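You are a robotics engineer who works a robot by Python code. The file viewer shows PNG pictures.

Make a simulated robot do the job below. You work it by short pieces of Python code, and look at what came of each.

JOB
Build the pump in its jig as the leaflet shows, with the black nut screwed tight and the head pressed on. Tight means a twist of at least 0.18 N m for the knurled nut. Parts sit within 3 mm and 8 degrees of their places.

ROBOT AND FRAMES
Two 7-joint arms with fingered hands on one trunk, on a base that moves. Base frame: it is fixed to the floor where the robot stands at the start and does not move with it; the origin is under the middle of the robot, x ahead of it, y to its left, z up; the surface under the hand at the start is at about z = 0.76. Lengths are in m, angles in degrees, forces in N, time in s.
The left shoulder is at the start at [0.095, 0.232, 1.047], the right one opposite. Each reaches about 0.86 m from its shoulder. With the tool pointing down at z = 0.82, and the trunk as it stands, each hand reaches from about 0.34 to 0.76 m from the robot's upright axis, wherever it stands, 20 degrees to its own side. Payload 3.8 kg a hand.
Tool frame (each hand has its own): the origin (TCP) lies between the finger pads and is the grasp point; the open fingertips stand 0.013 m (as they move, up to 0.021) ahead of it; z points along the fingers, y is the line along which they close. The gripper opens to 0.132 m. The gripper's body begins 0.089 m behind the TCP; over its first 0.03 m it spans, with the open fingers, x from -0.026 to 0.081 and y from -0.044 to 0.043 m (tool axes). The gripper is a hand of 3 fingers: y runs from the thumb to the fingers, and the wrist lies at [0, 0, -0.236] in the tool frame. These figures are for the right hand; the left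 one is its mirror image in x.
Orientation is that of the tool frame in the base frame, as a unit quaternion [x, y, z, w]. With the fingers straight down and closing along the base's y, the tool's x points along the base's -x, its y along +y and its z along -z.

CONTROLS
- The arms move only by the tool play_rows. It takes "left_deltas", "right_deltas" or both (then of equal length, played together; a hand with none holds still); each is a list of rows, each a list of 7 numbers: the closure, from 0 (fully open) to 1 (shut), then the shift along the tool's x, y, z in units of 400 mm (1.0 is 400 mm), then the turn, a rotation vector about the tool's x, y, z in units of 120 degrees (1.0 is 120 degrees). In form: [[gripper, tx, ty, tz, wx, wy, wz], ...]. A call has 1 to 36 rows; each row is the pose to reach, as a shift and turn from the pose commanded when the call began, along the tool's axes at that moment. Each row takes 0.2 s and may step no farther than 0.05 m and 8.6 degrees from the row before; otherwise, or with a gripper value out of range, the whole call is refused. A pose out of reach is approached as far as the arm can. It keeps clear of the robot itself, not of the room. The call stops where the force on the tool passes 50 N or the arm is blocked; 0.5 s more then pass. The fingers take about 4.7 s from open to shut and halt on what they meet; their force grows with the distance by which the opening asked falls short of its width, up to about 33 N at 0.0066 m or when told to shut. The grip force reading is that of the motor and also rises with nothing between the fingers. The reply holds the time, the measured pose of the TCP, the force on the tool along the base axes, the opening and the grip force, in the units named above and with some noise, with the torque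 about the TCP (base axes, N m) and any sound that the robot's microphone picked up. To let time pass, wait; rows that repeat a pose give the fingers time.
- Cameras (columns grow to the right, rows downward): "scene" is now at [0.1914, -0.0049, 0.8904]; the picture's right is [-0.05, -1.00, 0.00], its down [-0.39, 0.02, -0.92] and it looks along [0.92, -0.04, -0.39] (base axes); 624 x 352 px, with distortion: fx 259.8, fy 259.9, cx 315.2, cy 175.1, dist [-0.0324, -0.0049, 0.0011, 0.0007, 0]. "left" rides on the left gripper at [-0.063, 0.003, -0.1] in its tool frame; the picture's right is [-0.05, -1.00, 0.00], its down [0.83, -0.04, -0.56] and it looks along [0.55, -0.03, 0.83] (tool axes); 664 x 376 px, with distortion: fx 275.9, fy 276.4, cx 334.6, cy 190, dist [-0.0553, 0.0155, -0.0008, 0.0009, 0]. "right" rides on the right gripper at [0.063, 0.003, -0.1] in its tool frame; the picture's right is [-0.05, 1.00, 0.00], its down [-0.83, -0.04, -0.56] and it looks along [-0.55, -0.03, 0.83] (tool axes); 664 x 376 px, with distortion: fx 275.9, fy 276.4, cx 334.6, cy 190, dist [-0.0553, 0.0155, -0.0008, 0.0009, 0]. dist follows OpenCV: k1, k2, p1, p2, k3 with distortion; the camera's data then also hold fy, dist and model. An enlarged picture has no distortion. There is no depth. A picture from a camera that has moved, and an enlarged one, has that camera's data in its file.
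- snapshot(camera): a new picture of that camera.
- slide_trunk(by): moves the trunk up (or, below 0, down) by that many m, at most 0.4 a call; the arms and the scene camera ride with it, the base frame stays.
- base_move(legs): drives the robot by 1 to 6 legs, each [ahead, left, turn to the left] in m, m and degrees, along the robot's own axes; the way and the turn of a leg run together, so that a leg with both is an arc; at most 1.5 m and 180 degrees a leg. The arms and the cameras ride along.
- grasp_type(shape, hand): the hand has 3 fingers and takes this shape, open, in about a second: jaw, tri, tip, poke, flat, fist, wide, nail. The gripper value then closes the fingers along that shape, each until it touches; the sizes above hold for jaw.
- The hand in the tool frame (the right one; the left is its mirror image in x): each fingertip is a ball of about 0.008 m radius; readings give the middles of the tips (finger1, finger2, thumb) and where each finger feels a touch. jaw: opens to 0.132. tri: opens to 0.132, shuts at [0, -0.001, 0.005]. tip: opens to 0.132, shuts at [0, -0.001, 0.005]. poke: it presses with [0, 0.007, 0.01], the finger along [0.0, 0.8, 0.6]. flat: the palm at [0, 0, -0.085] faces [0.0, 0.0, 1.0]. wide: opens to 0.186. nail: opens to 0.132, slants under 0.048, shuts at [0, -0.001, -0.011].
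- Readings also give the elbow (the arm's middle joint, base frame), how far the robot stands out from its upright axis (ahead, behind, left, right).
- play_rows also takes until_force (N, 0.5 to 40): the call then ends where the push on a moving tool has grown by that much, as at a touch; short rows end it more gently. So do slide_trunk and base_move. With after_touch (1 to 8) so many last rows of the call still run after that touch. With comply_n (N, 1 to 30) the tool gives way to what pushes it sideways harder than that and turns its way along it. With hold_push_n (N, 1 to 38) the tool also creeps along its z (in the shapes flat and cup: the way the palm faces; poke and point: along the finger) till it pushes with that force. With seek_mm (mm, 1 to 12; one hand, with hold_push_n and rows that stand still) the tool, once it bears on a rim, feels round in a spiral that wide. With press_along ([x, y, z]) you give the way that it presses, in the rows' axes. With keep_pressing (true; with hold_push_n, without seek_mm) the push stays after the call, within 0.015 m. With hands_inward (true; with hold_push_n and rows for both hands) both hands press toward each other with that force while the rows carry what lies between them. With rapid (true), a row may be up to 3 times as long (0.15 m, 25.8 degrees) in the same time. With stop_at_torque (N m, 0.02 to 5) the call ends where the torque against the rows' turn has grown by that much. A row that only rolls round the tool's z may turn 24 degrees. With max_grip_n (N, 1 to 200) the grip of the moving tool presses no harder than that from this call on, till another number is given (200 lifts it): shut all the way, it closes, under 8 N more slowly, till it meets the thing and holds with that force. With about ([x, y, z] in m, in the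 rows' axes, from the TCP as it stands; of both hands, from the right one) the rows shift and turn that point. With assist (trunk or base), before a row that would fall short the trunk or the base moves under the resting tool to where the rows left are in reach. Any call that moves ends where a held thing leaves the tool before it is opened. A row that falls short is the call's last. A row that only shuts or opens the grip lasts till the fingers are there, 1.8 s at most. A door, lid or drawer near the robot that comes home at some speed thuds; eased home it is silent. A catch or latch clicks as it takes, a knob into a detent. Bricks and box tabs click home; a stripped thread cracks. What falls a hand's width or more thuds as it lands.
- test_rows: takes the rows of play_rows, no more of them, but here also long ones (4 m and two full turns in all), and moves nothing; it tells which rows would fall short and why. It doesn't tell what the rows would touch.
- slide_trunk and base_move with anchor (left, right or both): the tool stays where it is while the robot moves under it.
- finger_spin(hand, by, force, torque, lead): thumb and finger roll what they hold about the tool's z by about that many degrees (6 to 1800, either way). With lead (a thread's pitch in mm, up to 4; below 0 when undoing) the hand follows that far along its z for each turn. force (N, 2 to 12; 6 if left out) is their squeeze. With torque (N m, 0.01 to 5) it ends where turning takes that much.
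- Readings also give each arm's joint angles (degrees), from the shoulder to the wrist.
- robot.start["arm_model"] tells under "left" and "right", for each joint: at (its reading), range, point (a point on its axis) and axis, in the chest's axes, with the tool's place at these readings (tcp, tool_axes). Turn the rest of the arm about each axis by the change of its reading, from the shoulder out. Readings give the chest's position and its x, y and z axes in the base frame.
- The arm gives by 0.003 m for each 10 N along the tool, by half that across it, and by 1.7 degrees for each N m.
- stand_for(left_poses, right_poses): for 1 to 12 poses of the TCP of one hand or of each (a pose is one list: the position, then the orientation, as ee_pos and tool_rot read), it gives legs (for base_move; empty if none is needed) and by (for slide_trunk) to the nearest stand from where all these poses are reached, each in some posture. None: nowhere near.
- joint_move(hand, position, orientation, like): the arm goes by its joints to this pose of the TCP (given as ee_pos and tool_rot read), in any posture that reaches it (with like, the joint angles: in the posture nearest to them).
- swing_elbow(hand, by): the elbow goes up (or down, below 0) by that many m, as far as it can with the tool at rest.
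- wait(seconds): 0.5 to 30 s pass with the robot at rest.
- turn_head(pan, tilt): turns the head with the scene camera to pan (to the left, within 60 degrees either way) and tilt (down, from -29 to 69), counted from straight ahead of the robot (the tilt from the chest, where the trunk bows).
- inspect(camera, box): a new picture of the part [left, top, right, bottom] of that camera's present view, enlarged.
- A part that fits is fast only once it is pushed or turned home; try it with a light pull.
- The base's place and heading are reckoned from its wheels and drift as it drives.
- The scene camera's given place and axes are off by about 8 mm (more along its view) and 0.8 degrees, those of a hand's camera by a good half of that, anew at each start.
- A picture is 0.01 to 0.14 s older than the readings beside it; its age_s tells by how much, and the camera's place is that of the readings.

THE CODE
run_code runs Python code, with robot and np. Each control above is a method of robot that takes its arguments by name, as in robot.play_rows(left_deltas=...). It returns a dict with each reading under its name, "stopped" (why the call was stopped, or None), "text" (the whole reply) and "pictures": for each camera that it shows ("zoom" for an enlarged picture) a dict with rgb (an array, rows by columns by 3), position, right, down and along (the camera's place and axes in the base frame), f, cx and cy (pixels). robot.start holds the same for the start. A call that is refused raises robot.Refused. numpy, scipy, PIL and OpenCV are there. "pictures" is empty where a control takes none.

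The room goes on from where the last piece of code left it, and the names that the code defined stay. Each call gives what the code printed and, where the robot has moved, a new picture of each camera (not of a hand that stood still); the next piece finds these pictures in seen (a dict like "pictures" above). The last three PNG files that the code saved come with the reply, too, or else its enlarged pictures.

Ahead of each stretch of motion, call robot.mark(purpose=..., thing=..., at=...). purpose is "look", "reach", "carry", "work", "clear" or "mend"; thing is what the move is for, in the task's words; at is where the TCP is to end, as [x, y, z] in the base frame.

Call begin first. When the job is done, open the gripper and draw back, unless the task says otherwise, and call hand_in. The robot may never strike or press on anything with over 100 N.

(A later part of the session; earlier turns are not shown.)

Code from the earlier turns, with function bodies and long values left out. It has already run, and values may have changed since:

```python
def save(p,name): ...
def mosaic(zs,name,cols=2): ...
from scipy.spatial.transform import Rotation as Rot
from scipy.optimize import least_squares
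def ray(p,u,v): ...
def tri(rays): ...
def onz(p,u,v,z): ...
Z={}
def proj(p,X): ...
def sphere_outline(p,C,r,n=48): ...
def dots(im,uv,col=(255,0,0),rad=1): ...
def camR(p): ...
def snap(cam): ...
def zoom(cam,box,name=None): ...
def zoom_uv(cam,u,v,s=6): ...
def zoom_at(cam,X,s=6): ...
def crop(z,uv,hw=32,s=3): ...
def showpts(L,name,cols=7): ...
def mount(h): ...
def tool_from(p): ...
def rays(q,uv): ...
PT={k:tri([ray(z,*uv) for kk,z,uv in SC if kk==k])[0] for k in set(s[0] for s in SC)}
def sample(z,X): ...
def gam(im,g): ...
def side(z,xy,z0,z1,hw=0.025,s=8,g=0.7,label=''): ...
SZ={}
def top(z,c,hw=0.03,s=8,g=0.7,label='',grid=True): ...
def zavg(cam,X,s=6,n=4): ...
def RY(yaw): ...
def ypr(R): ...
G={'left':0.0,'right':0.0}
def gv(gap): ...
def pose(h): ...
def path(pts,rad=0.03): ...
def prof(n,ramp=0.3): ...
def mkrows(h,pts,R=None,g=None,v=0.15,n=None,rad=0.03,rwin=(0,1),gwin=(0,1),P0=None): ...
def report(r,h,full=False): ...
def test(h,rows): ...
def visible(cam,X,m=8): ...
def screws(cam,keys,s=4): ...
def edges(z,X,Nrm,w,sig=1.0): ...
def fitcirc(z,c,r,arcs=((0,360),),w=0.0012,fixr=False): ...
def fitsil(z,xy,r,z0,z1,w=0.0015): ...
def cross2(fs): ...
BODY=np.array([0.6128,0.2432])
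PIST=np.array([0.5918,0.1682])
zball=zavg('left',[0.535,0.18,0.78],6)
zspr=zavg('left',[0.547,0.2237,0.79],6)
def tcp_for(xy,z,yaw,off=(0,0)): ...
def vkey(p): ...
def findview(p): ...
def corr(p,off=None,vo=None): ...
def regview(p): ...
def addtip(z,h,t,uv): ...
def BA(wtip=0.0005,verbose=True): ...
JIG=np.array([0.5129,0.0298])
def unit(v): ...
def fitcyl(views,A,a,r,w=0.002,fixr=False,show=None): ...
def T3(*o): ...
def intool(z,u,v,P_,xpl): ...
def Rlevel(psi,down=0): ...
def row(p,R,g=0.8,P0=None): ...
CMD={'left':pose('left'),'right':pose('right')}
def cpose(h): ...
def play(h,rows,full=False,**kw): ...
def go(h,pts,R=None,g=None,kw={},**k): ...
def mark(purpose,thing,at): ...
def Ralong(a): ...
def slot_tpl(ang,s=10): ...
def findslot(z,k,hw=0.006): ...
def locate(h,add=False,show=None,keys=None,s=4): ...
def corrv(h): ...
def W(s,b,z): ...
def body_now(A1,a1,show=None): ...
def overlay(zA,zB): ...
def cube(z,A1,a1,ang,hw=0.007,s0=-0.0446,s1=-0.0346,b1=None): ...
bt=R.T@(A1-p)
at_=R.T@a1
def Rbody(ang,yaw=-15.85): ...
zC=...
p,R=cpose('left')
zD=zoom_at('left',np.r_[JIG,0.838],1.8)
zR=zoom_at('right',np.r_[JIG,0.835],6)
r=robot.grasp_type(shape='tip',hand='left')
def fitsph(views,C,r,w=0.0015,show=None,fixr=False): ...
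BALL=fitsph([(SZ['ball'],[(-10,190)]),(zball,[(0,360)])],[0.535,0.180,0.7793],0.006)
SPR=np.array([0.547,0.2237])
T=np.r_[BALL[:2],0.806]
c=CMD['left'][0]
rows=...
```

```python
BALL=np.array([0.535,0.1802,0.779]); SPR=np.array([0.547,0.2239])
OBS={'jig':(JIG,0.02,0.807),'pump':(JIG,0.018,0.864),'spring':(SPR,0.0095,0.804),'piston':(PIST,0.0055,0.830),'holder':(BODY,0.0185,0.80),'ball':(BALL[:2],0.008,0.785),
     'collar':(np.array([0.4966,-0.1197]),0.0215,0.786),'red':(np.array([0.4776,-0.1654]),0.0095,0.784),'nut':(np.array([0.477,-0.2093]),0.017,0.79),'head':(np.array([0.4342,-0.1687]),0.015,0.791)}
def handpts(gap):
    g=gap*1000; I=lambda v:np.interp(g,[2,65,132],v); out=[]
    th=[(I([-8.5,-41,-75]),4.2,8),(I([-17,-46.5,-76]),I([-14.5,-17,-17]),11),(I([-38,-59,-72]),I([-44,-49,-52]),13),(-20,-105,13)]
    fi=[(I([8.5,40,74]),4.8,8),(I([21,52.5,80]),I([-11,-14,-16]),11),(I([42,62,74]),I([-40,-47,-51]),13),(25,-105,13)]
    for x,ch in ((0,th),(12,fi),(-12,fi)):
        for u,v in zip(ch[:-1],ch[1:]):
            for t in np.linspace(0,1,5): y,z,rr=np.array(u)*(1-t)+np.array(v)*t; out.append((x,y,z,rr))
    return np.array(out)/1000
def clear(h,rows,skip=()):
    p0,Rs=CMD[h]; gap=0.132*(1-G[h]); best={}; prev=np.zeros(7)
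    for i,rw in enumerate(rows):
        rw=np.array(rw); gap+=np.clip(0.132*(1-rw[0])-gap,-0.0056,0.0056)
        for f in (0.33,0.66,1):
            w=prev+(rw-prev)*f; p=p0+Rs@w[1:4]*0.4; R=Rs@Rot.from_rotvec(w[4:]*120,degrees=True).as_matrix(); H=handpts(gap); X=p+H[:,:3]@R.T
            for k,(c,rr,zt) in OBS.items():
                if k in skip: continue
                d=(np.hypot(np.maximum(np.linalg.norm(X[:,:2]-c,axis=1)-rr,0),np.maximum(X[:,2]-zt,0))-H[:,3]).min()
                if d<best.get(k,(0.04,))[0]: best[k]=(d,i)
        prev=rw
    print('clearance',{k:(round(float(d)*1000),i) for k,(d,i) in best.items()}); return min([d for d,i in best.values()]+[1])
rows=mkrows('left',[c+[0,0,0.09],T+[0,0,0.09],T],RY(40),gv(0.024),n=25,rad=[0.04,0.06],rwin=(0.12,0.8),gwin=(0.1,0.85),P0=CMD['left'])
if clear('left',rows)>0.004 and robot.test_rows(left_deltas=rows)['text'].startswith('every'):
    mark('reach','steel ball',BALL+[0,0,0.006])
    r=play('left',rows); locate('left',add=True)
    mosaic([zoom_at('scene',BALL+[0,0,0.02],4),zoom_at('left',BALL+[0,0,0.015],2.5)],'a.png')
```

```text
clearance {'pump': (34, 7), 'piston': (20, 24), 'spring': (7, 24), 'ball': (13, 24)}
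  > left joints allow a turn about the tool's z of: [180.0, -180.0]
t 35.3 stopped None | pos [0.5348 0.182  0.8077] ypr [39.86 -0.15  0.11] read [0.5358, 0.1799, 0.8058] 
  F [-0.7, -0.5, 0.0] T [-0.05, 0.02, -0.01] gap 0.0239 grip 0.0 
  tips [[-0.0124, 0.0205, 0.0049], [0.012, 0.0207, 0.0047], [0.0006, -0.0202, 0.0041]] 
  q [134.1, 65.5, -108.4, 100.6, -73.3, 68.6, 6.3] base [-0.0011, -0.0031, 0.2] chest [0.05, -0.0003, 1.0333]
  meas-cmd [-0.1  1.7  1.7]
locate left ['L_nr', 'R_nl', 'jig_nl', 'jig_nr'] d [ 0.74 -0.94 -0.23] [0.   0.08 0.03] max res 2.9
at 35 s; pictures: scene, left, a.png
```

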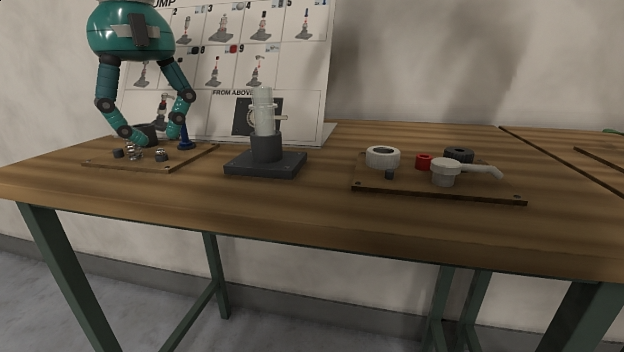

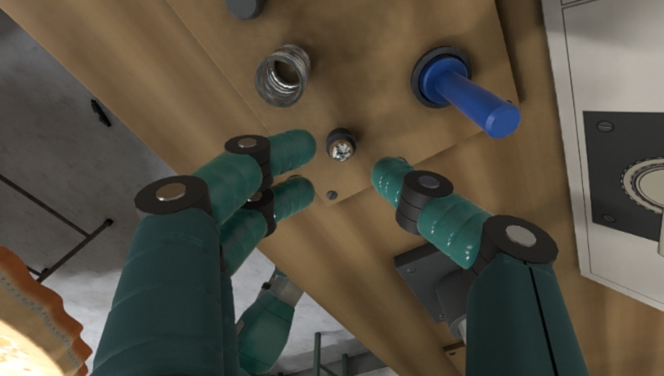

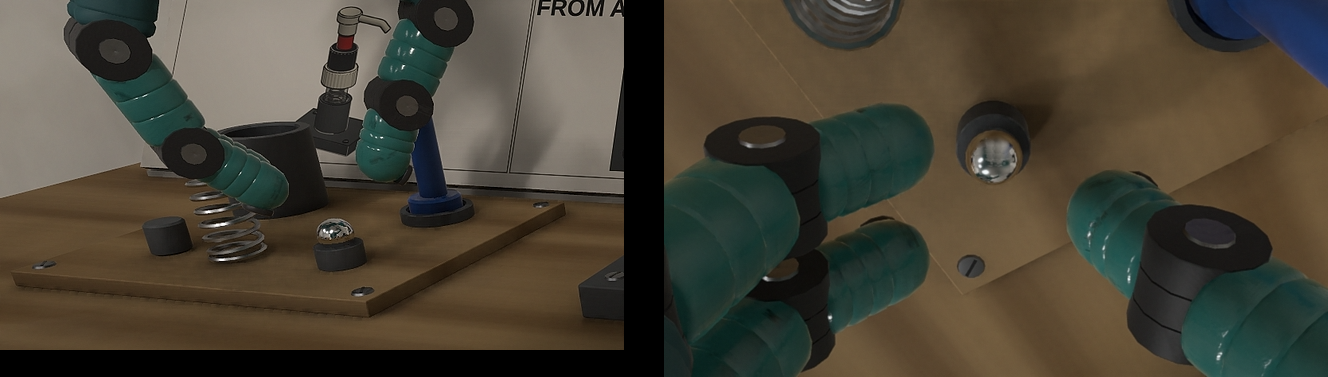

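```python
BA()
JIG=np.mean([PT[k] for k in PT if k[:3]=='jig'],0)[:2]
zs=zoom_at('scene',BALL,10); zh=zoom_at('left',BALL,6)
f1=fitsil(zs,BALL,0.008,0.7685,0.7735); print(f1); cc=fitcirc(zh,np.r_[BALL[:2],0.7678],0.008,arcs=((-20,100),)); print(cc)
C=fitsph([(zs,[(0,180)]),(zh,[(200,340)])],BALL,0.006,w=0.0007,fixr=True,show='a.png')
zbj=zoom_at('scene',np.r_[JIG,0.83],3.5); print('body in jig',fitsil(zbj,JIG,0.013,0.812,0.834))
mosaic([side(zs,BALL,0.76,0.80,hw=0.02,s=12),side(zbj,JIG,0.79,0.875)],'b.png')
```

```text
rms [0.55, 0.6, 0.89, 0.24, 0.52] tip r 0.007742796492853863
scene [10.2309  6.0697 -4.665 ] [0.0083 0.2978 0.6334]
left [-3.648   0.9749  0.3577] [-0.534   0.1151  0.2546]
right [1.8386 1.5857 1.1081] [ 0.1941  0.437  -0.3982]
right [ 0.2951 -0.0963  1.1714] [-0.12  0.31  0.03] [0.07 0.05 0.02]
left [0.5488 0.2097 1.1925] [-0.5   0.61 -0.53] [-0.01  0.01 -0.01]
left [0.6328 0.2426 1.026 ] [-0.51  0.43 -0.38] [-0.03 -0.01 -0.05]
left [0.6717 0.2693 0.9522] [ 0.49 -0.01  0.34] [-0.    0.03 -0.01]
left [0.6055 0.0853 1.0291] [-0.69  0.63 -0.04] [0.05 0.03 0.07]
left [0.6073 0.0564 0.8982] [ 0.48 -1.27  0.26] [-0.05  0.05  0.04]
left [0.6179 0.072  0.8853] [ 0.54  0.5  -0.78] [ 0.01 -0.05  0.05]
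left [0.6127 0.0592 0.8844] [ 0. -0. -0.] [ 0. -0. -0.]
left [0.6143 0.0594 0.8978] [-0. -0. -0.] [-0.  0. -0.]
left [0.41   0.0402 0.9228] [-0.1  -0.44  1.3 ] [ 0.02 -0.01 -0.06]
left [0.4104 0.0404 0.891 ] [-0.  0. -0.] [-0.  0. -0.]
left [0.5808 0.2246 0.9079] [ 0.46 -0.62 -0.12] [0.05 0.11 0.02]
jig [0.5126 0.0304 0.7742] L [0.5741 0.2107 0.7682] R [ 0.4676 -0.1652  0.7682]
(array([0.5347, 0.1808]), 0.00796, 1.43, array([ 0.486, -0.874]))
(array([0.5346, 0.1807, 0.7678]), 0.00793, 0.03)
sphere [0.5347 0.1807 0.7783] 0.006 0.038
body in jig (array([0.5126, 0.0305]), 0.01269, 0.37, array([ 0.1363, -0.9907]))
at 35 s; pictures: a.png, b.png
```

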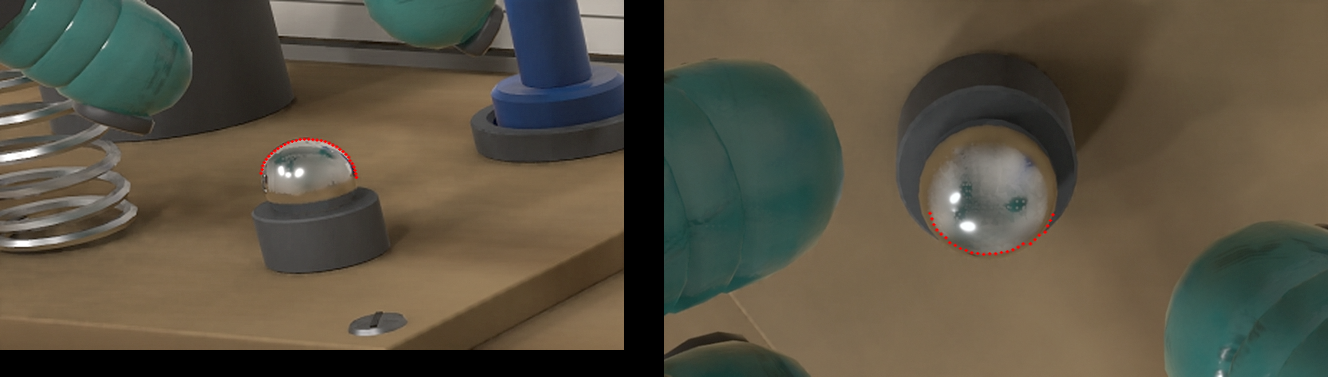

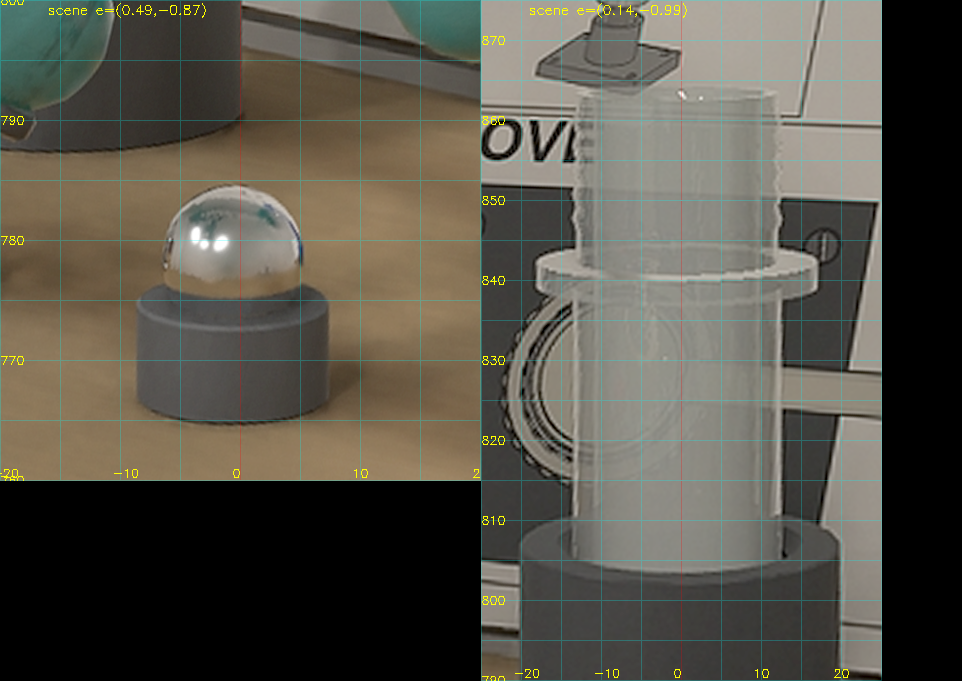

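```python
sh=np.array([-0.0003,0.0005]); SPR=SPR+sh; PIST=PIST+sh+[-0.0002,0]; BALL=C.copy()
for k in ('jig','pump'): OBS[k]=(JIG,)+OBS[k][1:]
T=tcp_for(BALL[:2],0.7850,40,(0,0.003))
r=go('left',[T+corrv('left')],g=gv(0.016),n=5)
locate('left'); p,R=cpose('left'); print('ball in tool',R.T@(BALL-p)*1000)
def tipov(z,h,r):
    p,R=cpose(h); im=gam(z['rgb'],0.8); q=corr(z)
    for t in r[h+'_fingertips']: dots(im,proj(q,sphere_outline(q,p+R@np.array(t),0.008,32)),rad=0.8)
    return {'rgb':im}
zs=zoom_at('scene',BALL,8); zh=zoom_at('left',BALL,4)
mosaic([side(zs,BALL,0.76,0.80,hw=0.03,s=10),tipov(zh,'left',r)],'a.png')
```

```text
> left joints allow a turn about the tool's z of: [180.0, -180.0]
t 36.8 stopped None | pos [0.5368 0.179  0.7829] ypr [39.92 -0.07  0.06] read [0.5368, 0.1783, 0.7824] 
  F [1.0, -0.9, -0.2] T [0.01, 0.0, 0.0] gap 0.0174 grip 0.0 
  tips [[-0.012, 0.0164, 0.0044], [0.0122, 0.0163, 0.0048], [-0.0004, -0.017, 0.0029]] 
  q [132.6, 63.7, -110.3, 100.0, -74.4, 65.5, 7.0] base [-0.0011, -0.0031, 0.2] chest [0.05, -0.0002, 1.0334]
  meas-cmd [ 0.5  1.7 -0.5]
locate left ['L_nr', 'jig_nl', 'jig_nr'] d [-1.27 -0.18  0.14] [0.01 0.02 0.12] max res 0.6
ball in tool [-0.5432  1.9657  4.7175]
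at 37 s; pictures: scene, left, a.png
```

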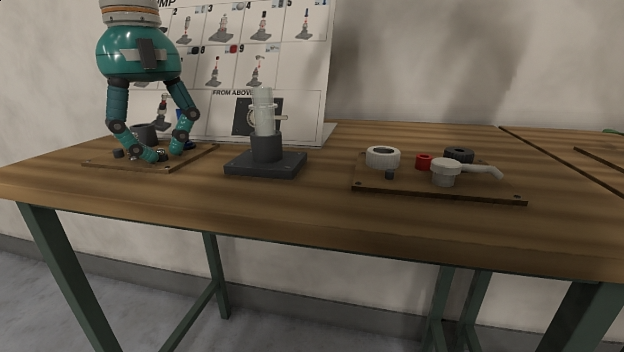

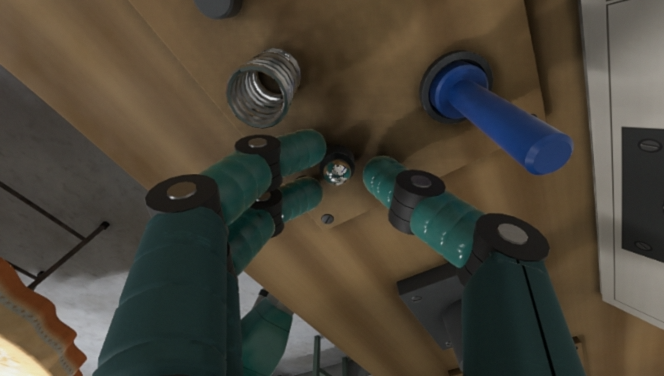

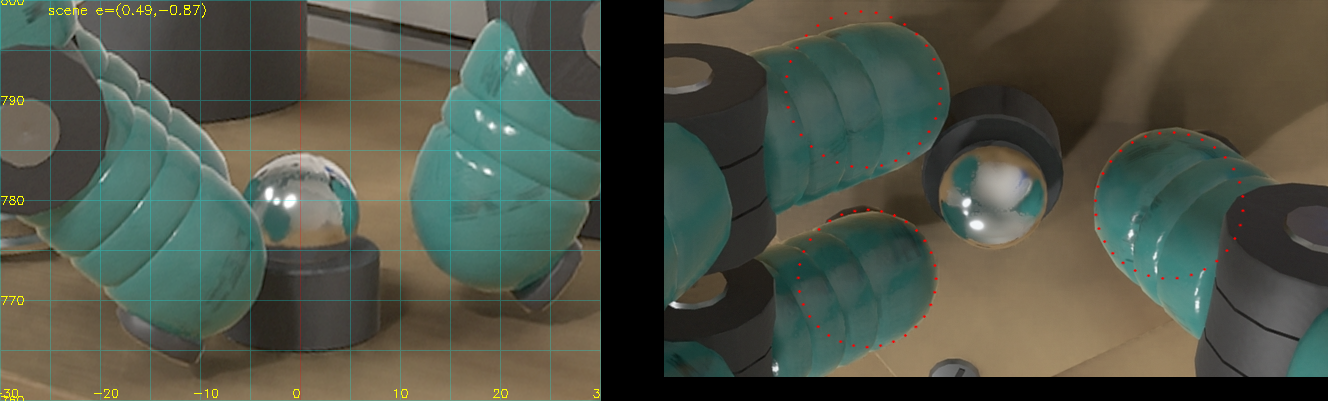

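```python
d=np.array([-0.0005,-0.0009,-0.0014])/0.4
rows=[[gv(0.012)]+list(d)+[0,0,0]]+[[1.0]+list(d)+[0,0,0]]*2
r=play('left',[[float(x) for x in w] for w in rows],max_grip_n=2.5)
locate('left'); p,R=cpose('left'); print('ball in tool',R.T@(BALL-p)*1000)
zs=zoom_at('scene',BALL,8); zh=zoom('left',[255,125,421,219])
mosaic([side(zs,BALL,0.76,0.80,hw=0.03,s=10),tipov(zh,'left',r)],'a.png')
```

```text
> left_mean force: [0.16, 0.73, 1.9]
  > left_touch: [[-0.0057, 0.0066, 0.0086], [0.0069, 0.0071, 0.0081], [-0.0001, -0.0027, 0.0069]]
  > right_mean force: [0.04, 0.3, 0.23]
  > left joints allow a turn about the tool's z of: [180.0, -180.0]
t 38.5 stopped None | pos [0.5372 0.1778 0.7842] ypr [39.97 -0.14  0.13] read [0.5363, 0.1784, 0.7843] 
  F [-0.7, 0.1, 2.1] T [0.02, -0.02, -0.01] gap 0.0019 grip 2.3 
  tips [[-0.0119, 0.0087, 0.0051], [0.0118, 0.0098, 0.0049], [0.0001, -0.0087, 0.0031]] 
  q [132.7, 63.7, -110.3, 99.8, -74.3, 65.6, 6.7] base [-0.0011, -0.0031, 0.2] chest [0.0498, -0.0003, 1.0334]
  meas-cmd [-0.1  0.9 -0.6]
locate left ['L_nr', 'R_fl', 'jig_nl', 'jig_nr'] d [-0.36  0.3   0.47] [-0.08  0.12 -0.12] max res 4.4
ball in tool [-0.0357  3.3543  6.3308]
at 39 s; pictures: scene, left, a.png
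```

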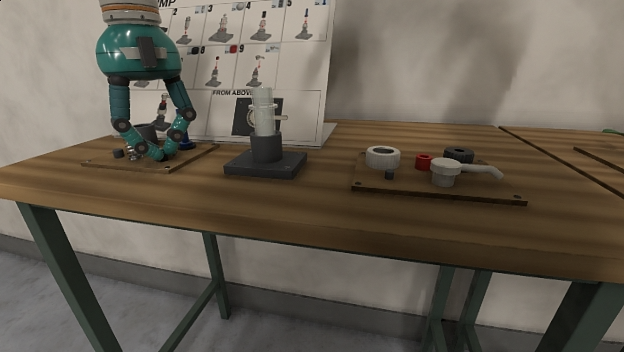

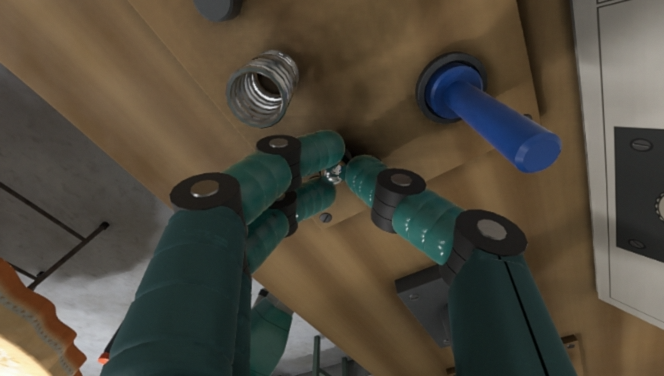

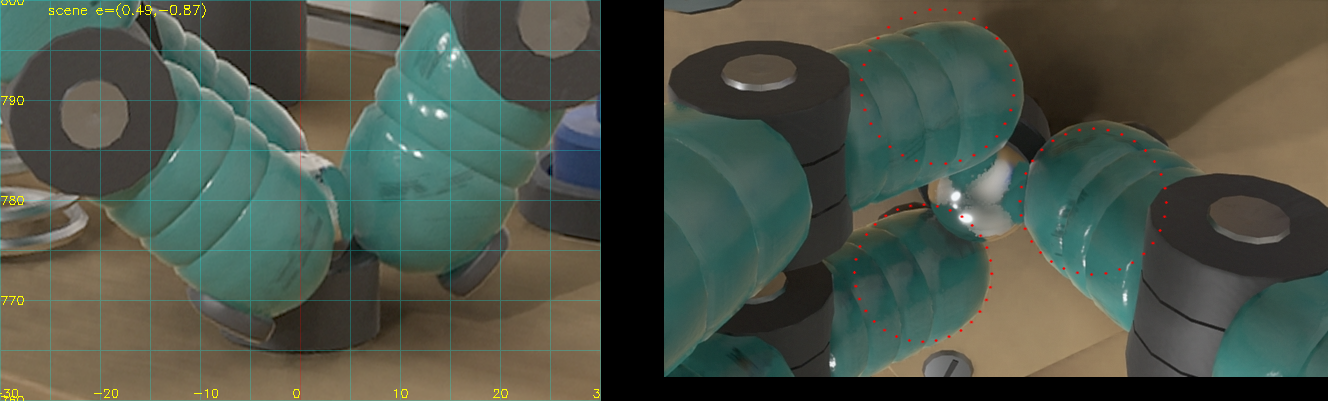

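```python
mark('carry','steel ball',np.r_[JIG,0.881])
r=go('left',[CMD['left'][0]+[0,0,0.007]],n=4)
zs=zoom_at('scene',BALL+[0,0,0.005],8); zh2=zoom('left',[255,125,421,219])
mosaic([side(zs,BALL,0.765,0.805,hw=0.03,s=10),zh2,overlay(zh,zh2)],'a.png')
```

```text
> left_touch: [[-0.005, 0.0058, 0.0061], [0.006, 0.0068, 0.0063], [0.0006, -0.0021, 0.0056]]
  > left joints allow a turn about the tool's z of: [180.0, -180.0]
t 39.6 stopped None | pos [0.5374 0.1771 0.7931] ypr [39.86 -0.24 -0.01] read [0.5378, 0.1763, 0.7919] 
  F [0.4, -1.3, -0.3] T [-0.02, -0.04, 0.0] gap 0.0015 grip 2.7 
  tips [[-0.0119, 0.0087, 0.0051], [0.0118, 0.0098, 0.0049], [0.0001, -0.0087, 0.0031]] 
  q [133.4, 64.0, -109.8, 99.9, -73.8, 66.5, 6.7] base [-0.0011, -0.0031, 0.2] chest [0.0499, -0.0003, 1.0334]
  meas-cmd [0.1 0.2 1.3]
at 40 s; pictures: scene, left, a.png
```

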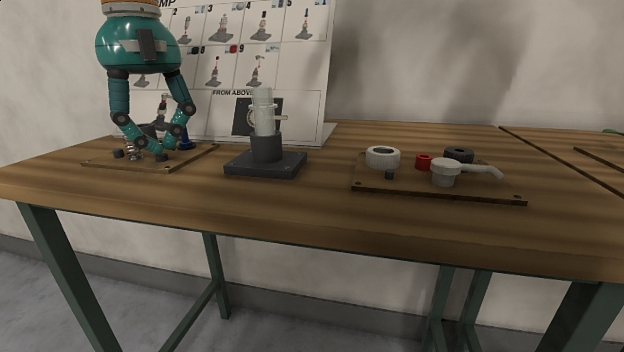

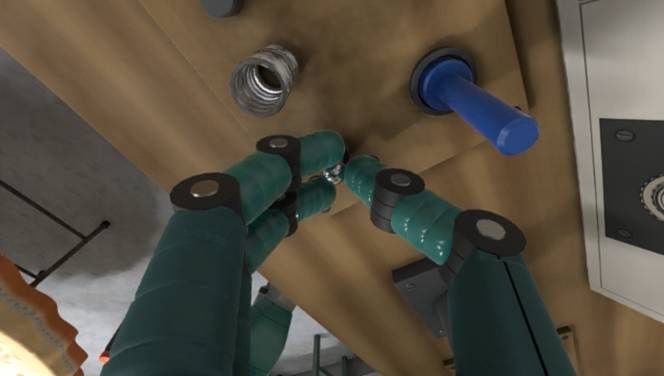

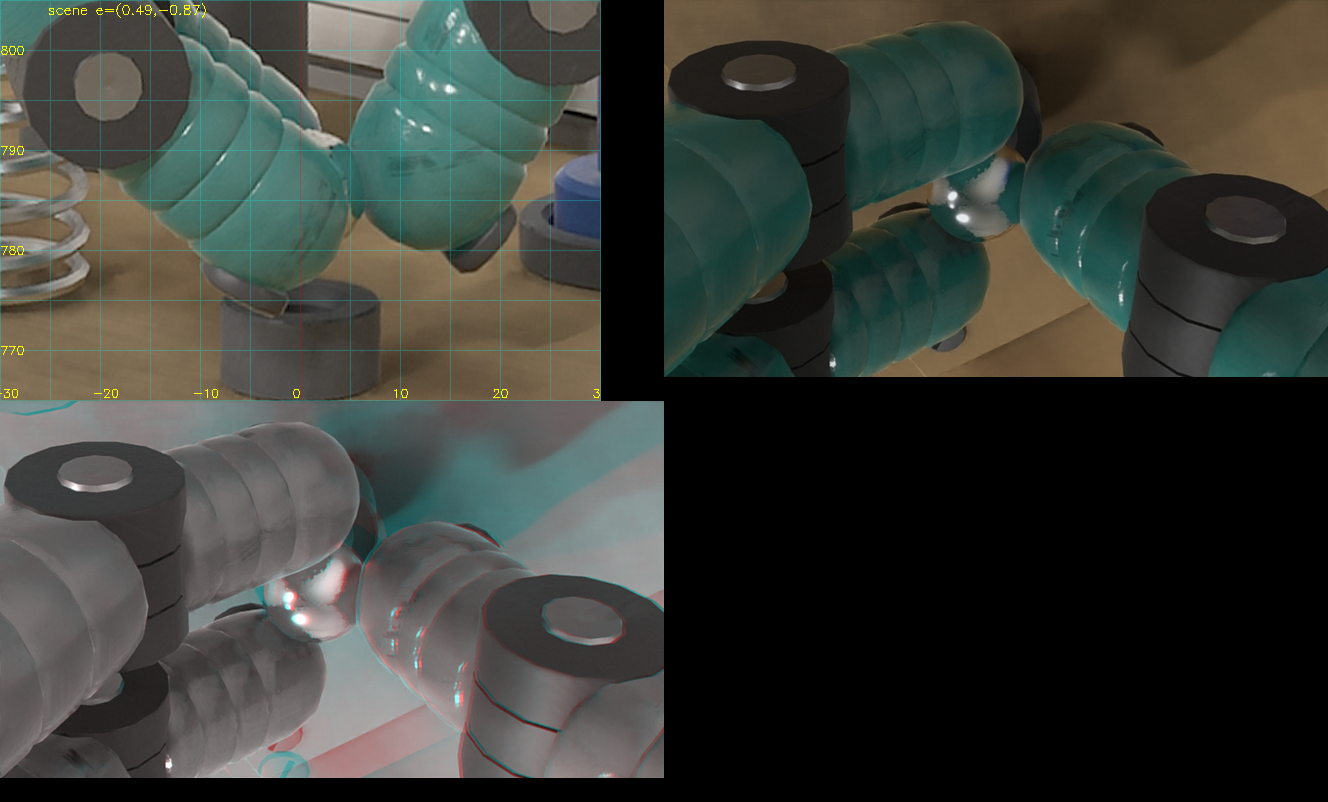

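```python
T=tcp_for(JIG,0.8815,30,(0,0.0036))+[0,-0.0003,0]; c=CMD['left'][0]
rows=mkrows('left',[[c[0],c[1],0.90],[T[0],T[1],0.897],T],RY(30),n=13,rad=[0.08,0.03],rwin=(0.3,0.9),P0=CMD['left'])
clear('left',rows,skip=('ball',))
r=play('left',rows)
locate('left'); p,R=cpose('left'); X=p+R@np.array([0,0.0036,0.0064]); print('ball',X,(X[:2]-JIG)*1000)
zs=zoom_at('scene',np.r_[JIG,0.87],5); zh3=zoom('left',[255,125,421,219])
mosaic([side(zs,JIG,0.85,0.89,hw=0.03,s=10),zh3,overlay(zh2,zh3),zoom_at('right',np.r_[JIG,0.87],6)],'a.png')
```

```text
clearance {'spring': (6, 0), 'piston': (19, 0), 'pump': (5, 12)}
  > left_touch: [[-0.0053, 0.0062, 0.0064], [0.0056, 0.0071, 0.0063], [-0.0001, -0.0022, 0.0049]]
  > left joints allow a turn about the tool's z of: [180.0, -190.0]
t 42.7 stopped None | pos [0.5138 0.0271 0.882 ] ypr [29.91  0.02  0.26] read [0.5143, 0.0273, 0.881] 
  F [-0.6, 0.6, 0.2] T [0.01, 0.02, -0.01] gap 0.0015 grip 2.5 
  tips [[-0.0119, 0.0087, 0.0051], [0.0118, 0.0098, 0.0049], [0.0001, -0.0087, 0.0031]] 
  q [142.9, 46.3, -101.8, 92.5, -64.2, 75.6, 8.9] base [-0.0011, -0.0031, 0.2] chest [0.0491, 0.0003, 1.0327]
  meas-cmd [-0.6  0.2  0.5]
locate left ['R_fl', 'R_fr', 'jig_fl', 'jig_fr', 'jig_nl'] d [-0.86  0.8  -0.67] [0.01 0.07 0.  ] max res 0.8
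ball [0.5112 0.0311 0.8749] [-1.4427  0.6885]
at 43 s; pictures: scene, left, a.png
```

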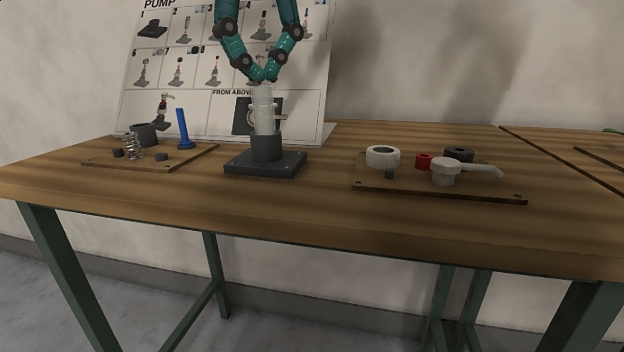

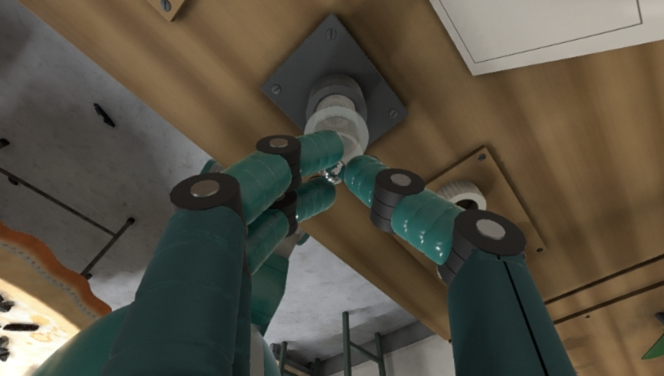

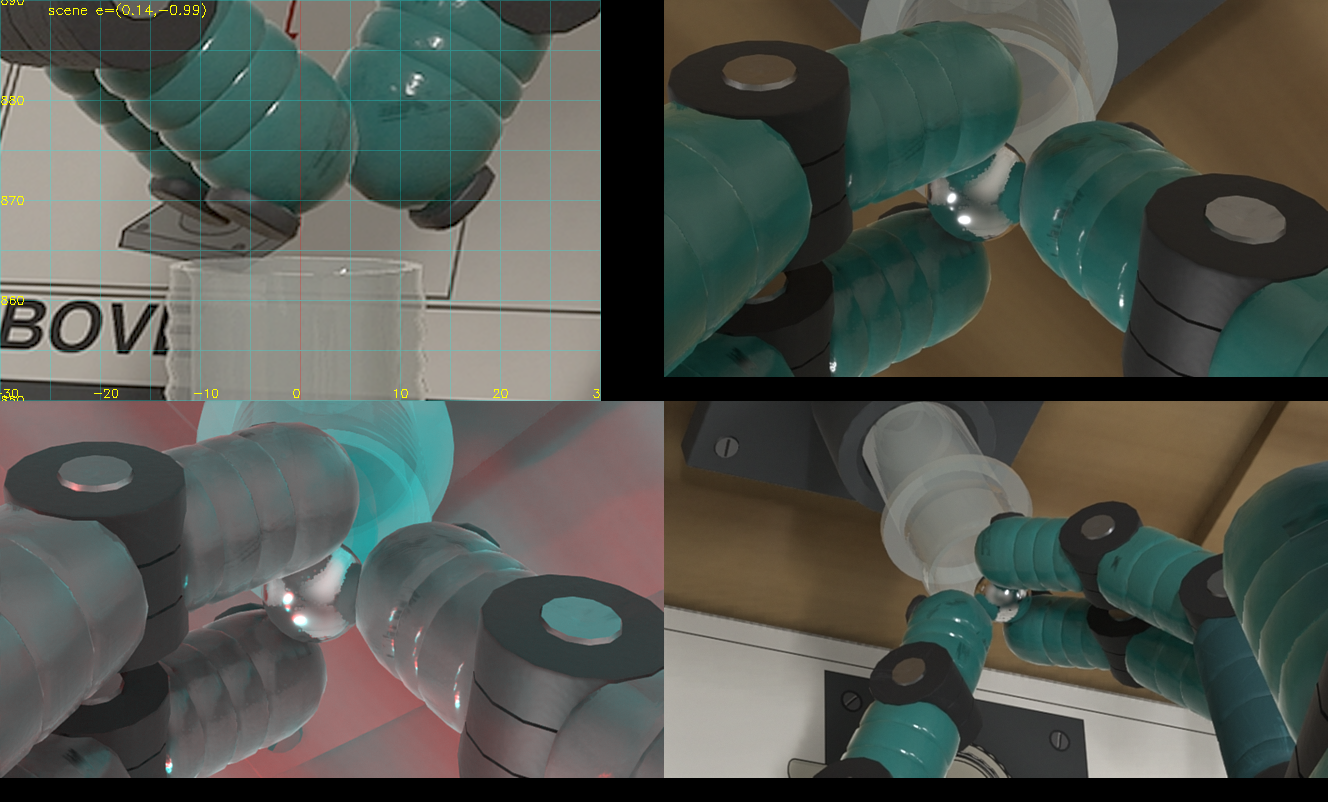

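```python
def rel(h,dw,g): 
    d=CMD[h][1].T@np.array(dw,float)/0.4; return [float(g)]+[float(x) for x in d]+[0.,0.,0.]
d=[0.0012,-0.0002,-0.0012]
r=play('left',[rel('left',d,1),rel('left',d,1),rel('left',d,gv(0.016))])
zs=zoom_at('scene',np.r_[JIG,0.83],3); zh=zavg('left',np.r_[JIG,0.82],3,2)
mosaic([zs,{'rgb':gam(zh['rgb'],0.8)},zoom_at('right',np.r_[JIG,0.82],8)],'a.png')
```

```text
> left_mean force: [-0.09, 0.16, 0.05]
  > right_mean force: [-0.22, 0.24, -0.31]
  > left joints allow a turn about the tool's z of: [180.0, -190.0]
t 43.9 stopped None | pos [0.5151 0.0267 0.879 ] ypr [29.96  0.08  0.19] read [0.5155, 0.0274, 0.8791] 
  F [0.3, -0.3, 0.2] T [0.0, -0.01, -0.01] gap 0.017 grip 0.1 
  tips [[-0.0119, 0.0158, 0.0042], [0.0113, 0.0156, 0.0053], [0.0006, -0.0166, 0.0037]] 
  q [142.7, 46.2, -101.8, 92.3, -64.3, 75.6, 8.8] base [-0.0011, -0.0031, 0.2] chest [0.0491, 0.0003, 1.0327]
  meas-cmd [-0.5 -0.  -1.3]
at 44 s; pictures: scene, left, a.png
```

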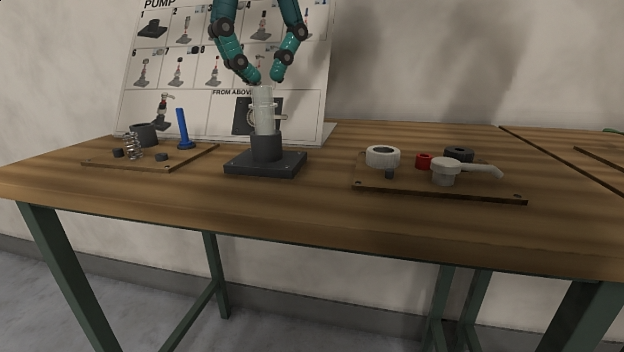

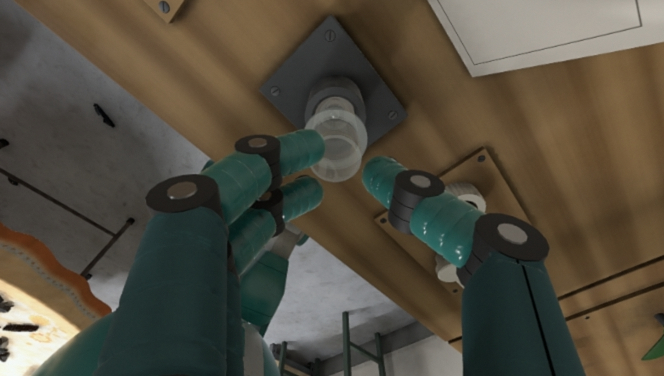

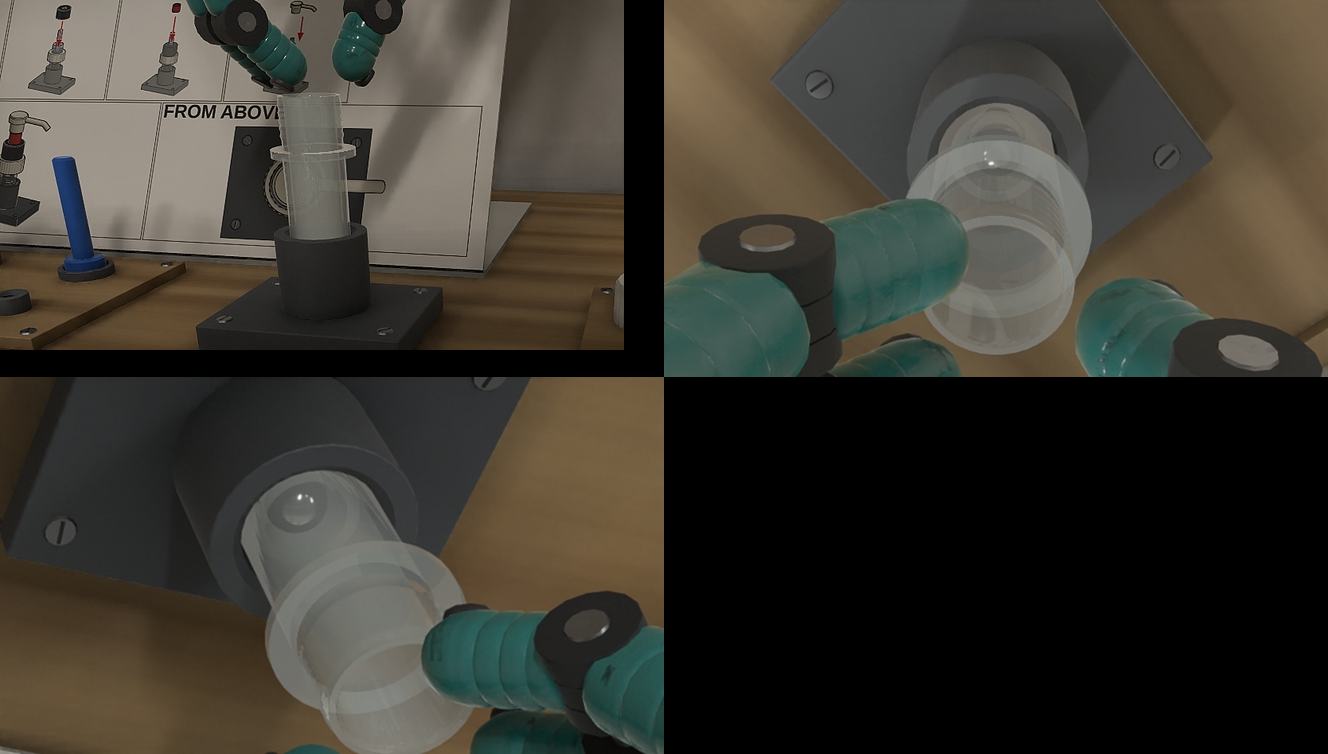

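```python
zr_=zoom_at('right',np.r_[JIG,0.82],8); T3((zh,991-664,160),(zr_,300,508-377))
OBS['ball']=(BALL[:2],0.008,0.775)
T=tcp_for(SPR,0.7995,15,(0,0.0021))+[0,-0.0008,0.0005]; c=CMD['left'][0]
rows=mkrows('left',[c+[0,0.01,0.014],T+[0,0,0.075],T],RY(15),gv(0.028),n=14,rad=[0.015,0.05],rwin=(0.1,0.8),gwin=(0,0.5),P0=CMD['left'])
if clear('left',rows,skip=('pump',))>0.002:
    mark('reach','spring',T)
    r=play('left',rows); locate('left'); p,R=cpose('left'); print('spring in tool',R.T@(np.r_[SPR,0.803]-p)*1000)
    zs=zoom_at('scene',np.r_[SPR,0.79],6); zh=zoom('left',[255,100,421,219])
    mosaic([side(zs,SPR,0.765,0.815,hw=0.03,s=8),tipov(zh,'left',r),top(zh,np.r_[SPR,0.8015],hw=0.02)],'a.png')
```

```text
[0.5113 0.0304 0.7981] [0.4, 0.4]
clearance {'piston': (19, 13), 'spring': (5, 12), 'holder': (33, 12), 'ball': (20, 13)}
  > left joints allow a turn about the tool's z of: [150.0, -210.0]
t 47.2 stopped None | pos [0.5448 0.2235 0.801 ] ypr [15.08 -0.12  0.09] read [0.5457, 0.2233, 0.7993] 
  F [0.3, -0.5, -0.1] T [-0.03, -0.02, 0.03] gap 0.0284 grip 0.1 
  tips [[-0.0125, 0.0222, 0.0048], [0.0126, 0.0223, 0.005], [0.0002, -0.0234, 0.0032]] 
  q [130.3, 70.3, -106.1, 98.7, -75.0, 70.1, -24.5] base [-0.0011, -0.0031, 0.2] chest [0.0505, 0.0009, 1.0342]
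  meas-cmd [-2.4  1.9  1. ]
locate left ['L_fr', 'L_nl', 'R_nl', 'jig_fl', 'jig_fr'] d [ 0.84 -0.25 -0.15] [-0.07  0.13 -0.15] max res 2.7
spring in tool [-1.3133  0.8392 -2.1076]
at 47 s; pictures: scene, left, a.png
```

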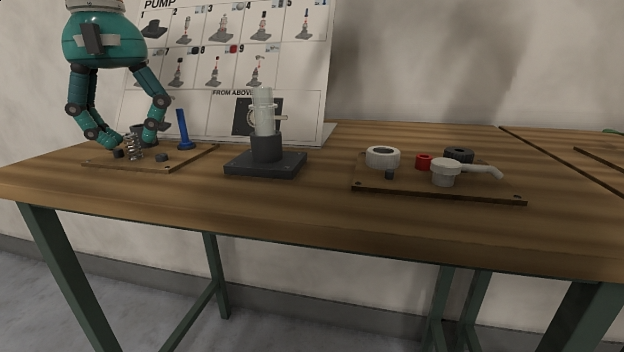

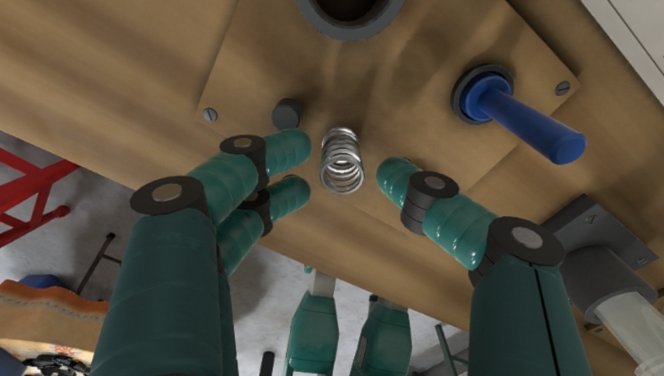

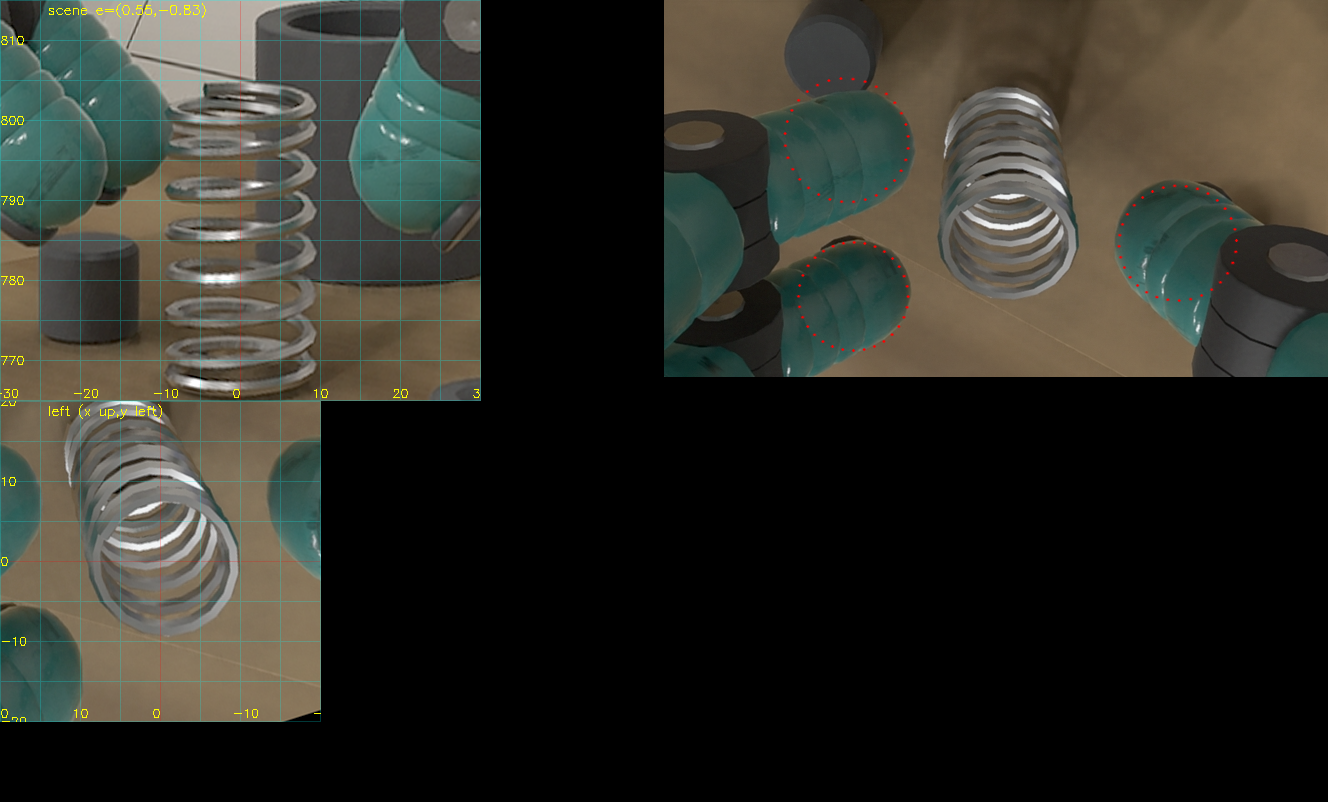

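```python
def grab(h,dtool,pre,force,g=1.0):
    d=[float(x)/400 for x in dtool]
    return play(h,[[gv(pre)]+d+[0.,0.,0.]]+[[g]+d+[0.,0.,0.]]*2,max_grip_n=force)
r=grab('left',(-1.2,-1.3,1.5),0.024,3)
zh=zoom('left',[255,100,421,219])
mark('carry','spring',np.r_[JIG,0.880])
r=go('left',[CMD['left'][0]+[0,0,0.008]],n=4)
zh2=zoom('left',[255,100,421,219]); zs=zoom_at('scene',np.r_[SPR,0.795],6)
mosaic([side(zs,SPR,0.765,0.82,hw=0.03,s=7),zh2,overlay(zh,zh2)],'a.png')
```

```text
> left_mean force: [0.04, 0.36, 0.2]
  > left_touch: [[-0.006, 0.0078, 0.0051], [0.0078, 0.0067, 0.005], [0.0011, -0.0082, 0.0042]]
  > right_mean force: [0.02, -0.17, 0.11]
  > left joints allow a turn about the tool's z of: [150.0, -210.0]
t 48.6 stopped None | pos [0.5476 0.223  0.7976] ypr [14.98 -0.15 -0.04] read [0.5481, 0.2229, 0.7997] 
  F [-0.3, -0.7, 0.8] T [0.0, -0.02, -0.02] gap 0.011 grip 2.8 
  tips [[-0.0121, 0.0117, 0.0047], [0.0119, 0.0137, 0.004], [-0.0001, -0.0147, 0.0044]] 
  q [130.1, 69.9, -106.0, 98.1, -74.9, 70.0, -24.6] base [-0.0011, -0.0031, 0.2] chest [0.0505, 0.0009, 1.0342]
  meas-cmd [-1.1  2.4 -0.9]
  > left_touch: [[-0.0059, 0.0078, 0.0045], [0.0078, 0.0074, 0.0046], [0.0004, -0.0075, 0.0035]]
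  > left joints allow a turn about the tool's z of: [150.0, -210.0]
t 49.7 stopped None | pos [0.549  0.222  0.8059] ypr [15.05 -0.1  -0.11] read [0.5483, 0.2219, 0.8055] 
  F [0.4, -0.6, -0.3] T [-0.02, 0.01, -0.03] gap 0.0106 grip 3.0 
  tips [[-0.0121, 0.0117, 0.0047], [0.0119, 0.0137, 0.004], [-0.0001, -0.0147, 0.0044]] 
  q [130.6, 70.1, -105.6, 98.0, -74.5, 70.9, -24.8] base [-0.0011, -0.0031, 0.2] chest [0.0505, 0.0009, 1.0342]
  meas-cmd [ 0.2  1.4 -0.6]
at 50 s; pictures: scene, left, a.png
```

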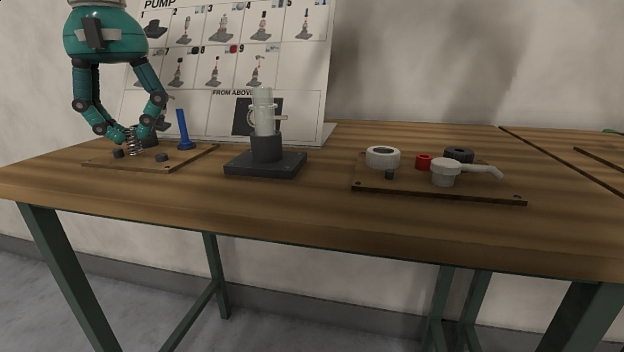

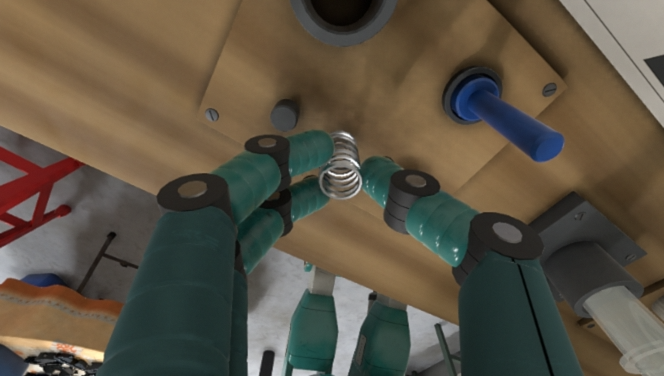

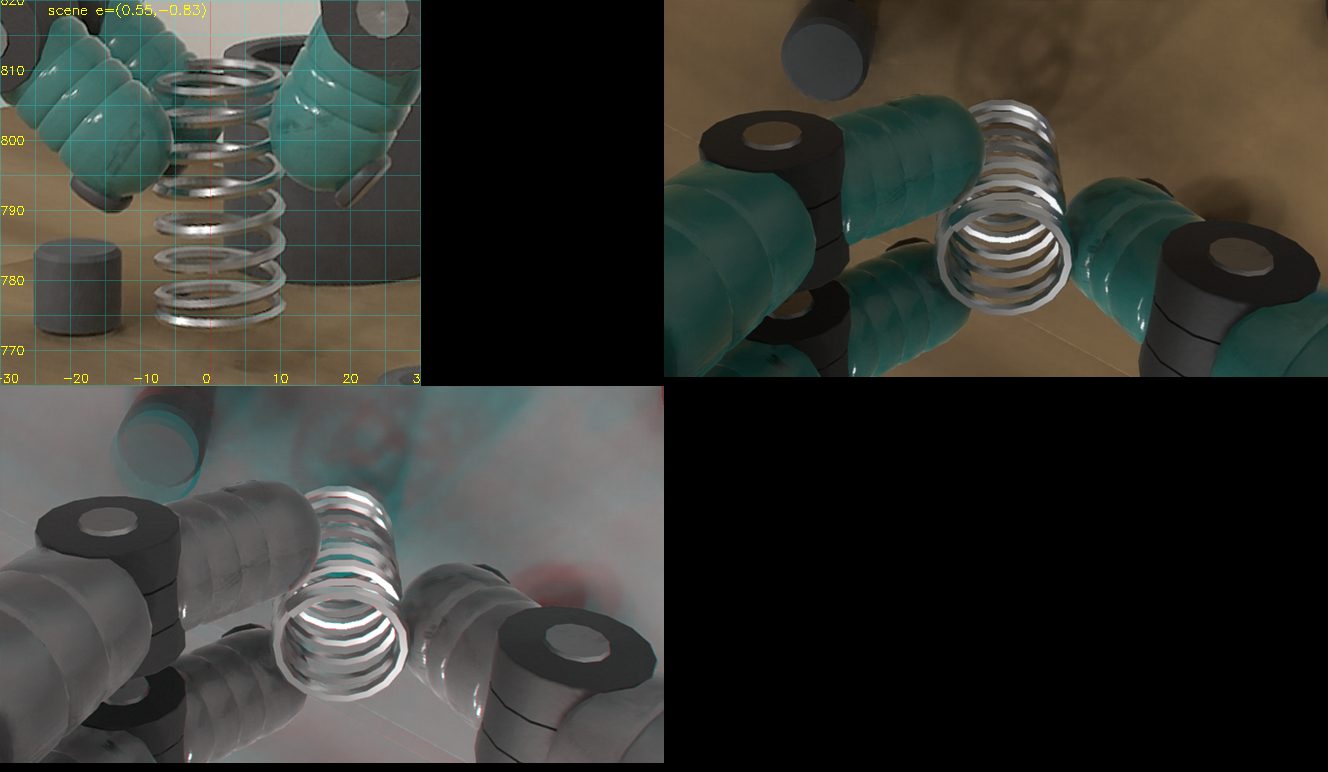

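```python
T=tcp_for(JIG,0.8995,15,(0.0008,0.0014))+[0.0008,-0.0002,0]; c=CMD['left'][0]
rows=mkrows('left',[[c[0],c[1],0.915],[T[0],T[1],0.914],T],RY(15),n=14,rad=[0.08,0.03],P0=CMD['left'])
clear('left',rows,skip=('spring',))
r=play('left',rows); locate('left')
def views3(xy,z0,z1,h='left',hw=0.02,s=10,name='a.png',sc=(5,3,7)):
    X=np.r_[xy[:2],(z0+z1)/2]; o='right' if h=='left' else 'left'
    V=[zoom_at('scene',X,sc[0]),zoom_at(h,X,sc[1])]
    if visible(o,X): V.append(zoom_at(o,X,sc[2]))
    mosaic([side(z,xy,z0,z1,hw=hw,s=s) for z in V],name,3); return V
V=views3(JIG,0.845,0.91)
zh3=zoom('left',[255,100,421,219]); mosaic([overlay(zh2,zh3)],'b.png',1)
```

```text
clearance {'piston': (25, 0), 'holder': (29, 0), 'ball': (31, 0), 'pump': (23, 13)}
  > left_touch: [[-0.0062, 0.0079, 0.0055], [0.0077, 0.0075, 0.0051], [0.0004, -0.0078, 0.0035]]
  > left joints allow a turn about the tool's z of: [170.0, -200.0]
t 52.8 stopped None | pos [0.515  0.0294 0.8994] ypr [15.07 -0.12  0.02] read [0.5156, 0.0281, 0.8973] 
  F [-1.0, 0.4, 0.3] T [0.0, -0.02, 0.01] gap 0.0106 grip 2.9 
  tips [[-0.0121, 0.0117, 0.0047], [0.0119, 0.0137, 0.004], [-0.0001, -0.0147, 0.0044]] 
  q [143.2, 47.0, -99.7, 91.7, -63.9, 78.0, -6.5] base [-0.0011, -0.0031, 0.2] chest [0.0505, 0.0009, 1.0341]
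  meas-cmd [ 0.5  0.4 -0.1]
locate left ['L_nr', 'R_fl', 'R_fr', 'jig_fl', 'jig_fr', 'jig_nl'] d [-0.16 -0.54  0.31] [-0.07  0.01 -0.03] max res 1.3
at 53 s; pictures: scene, left, a.png, b.png
```

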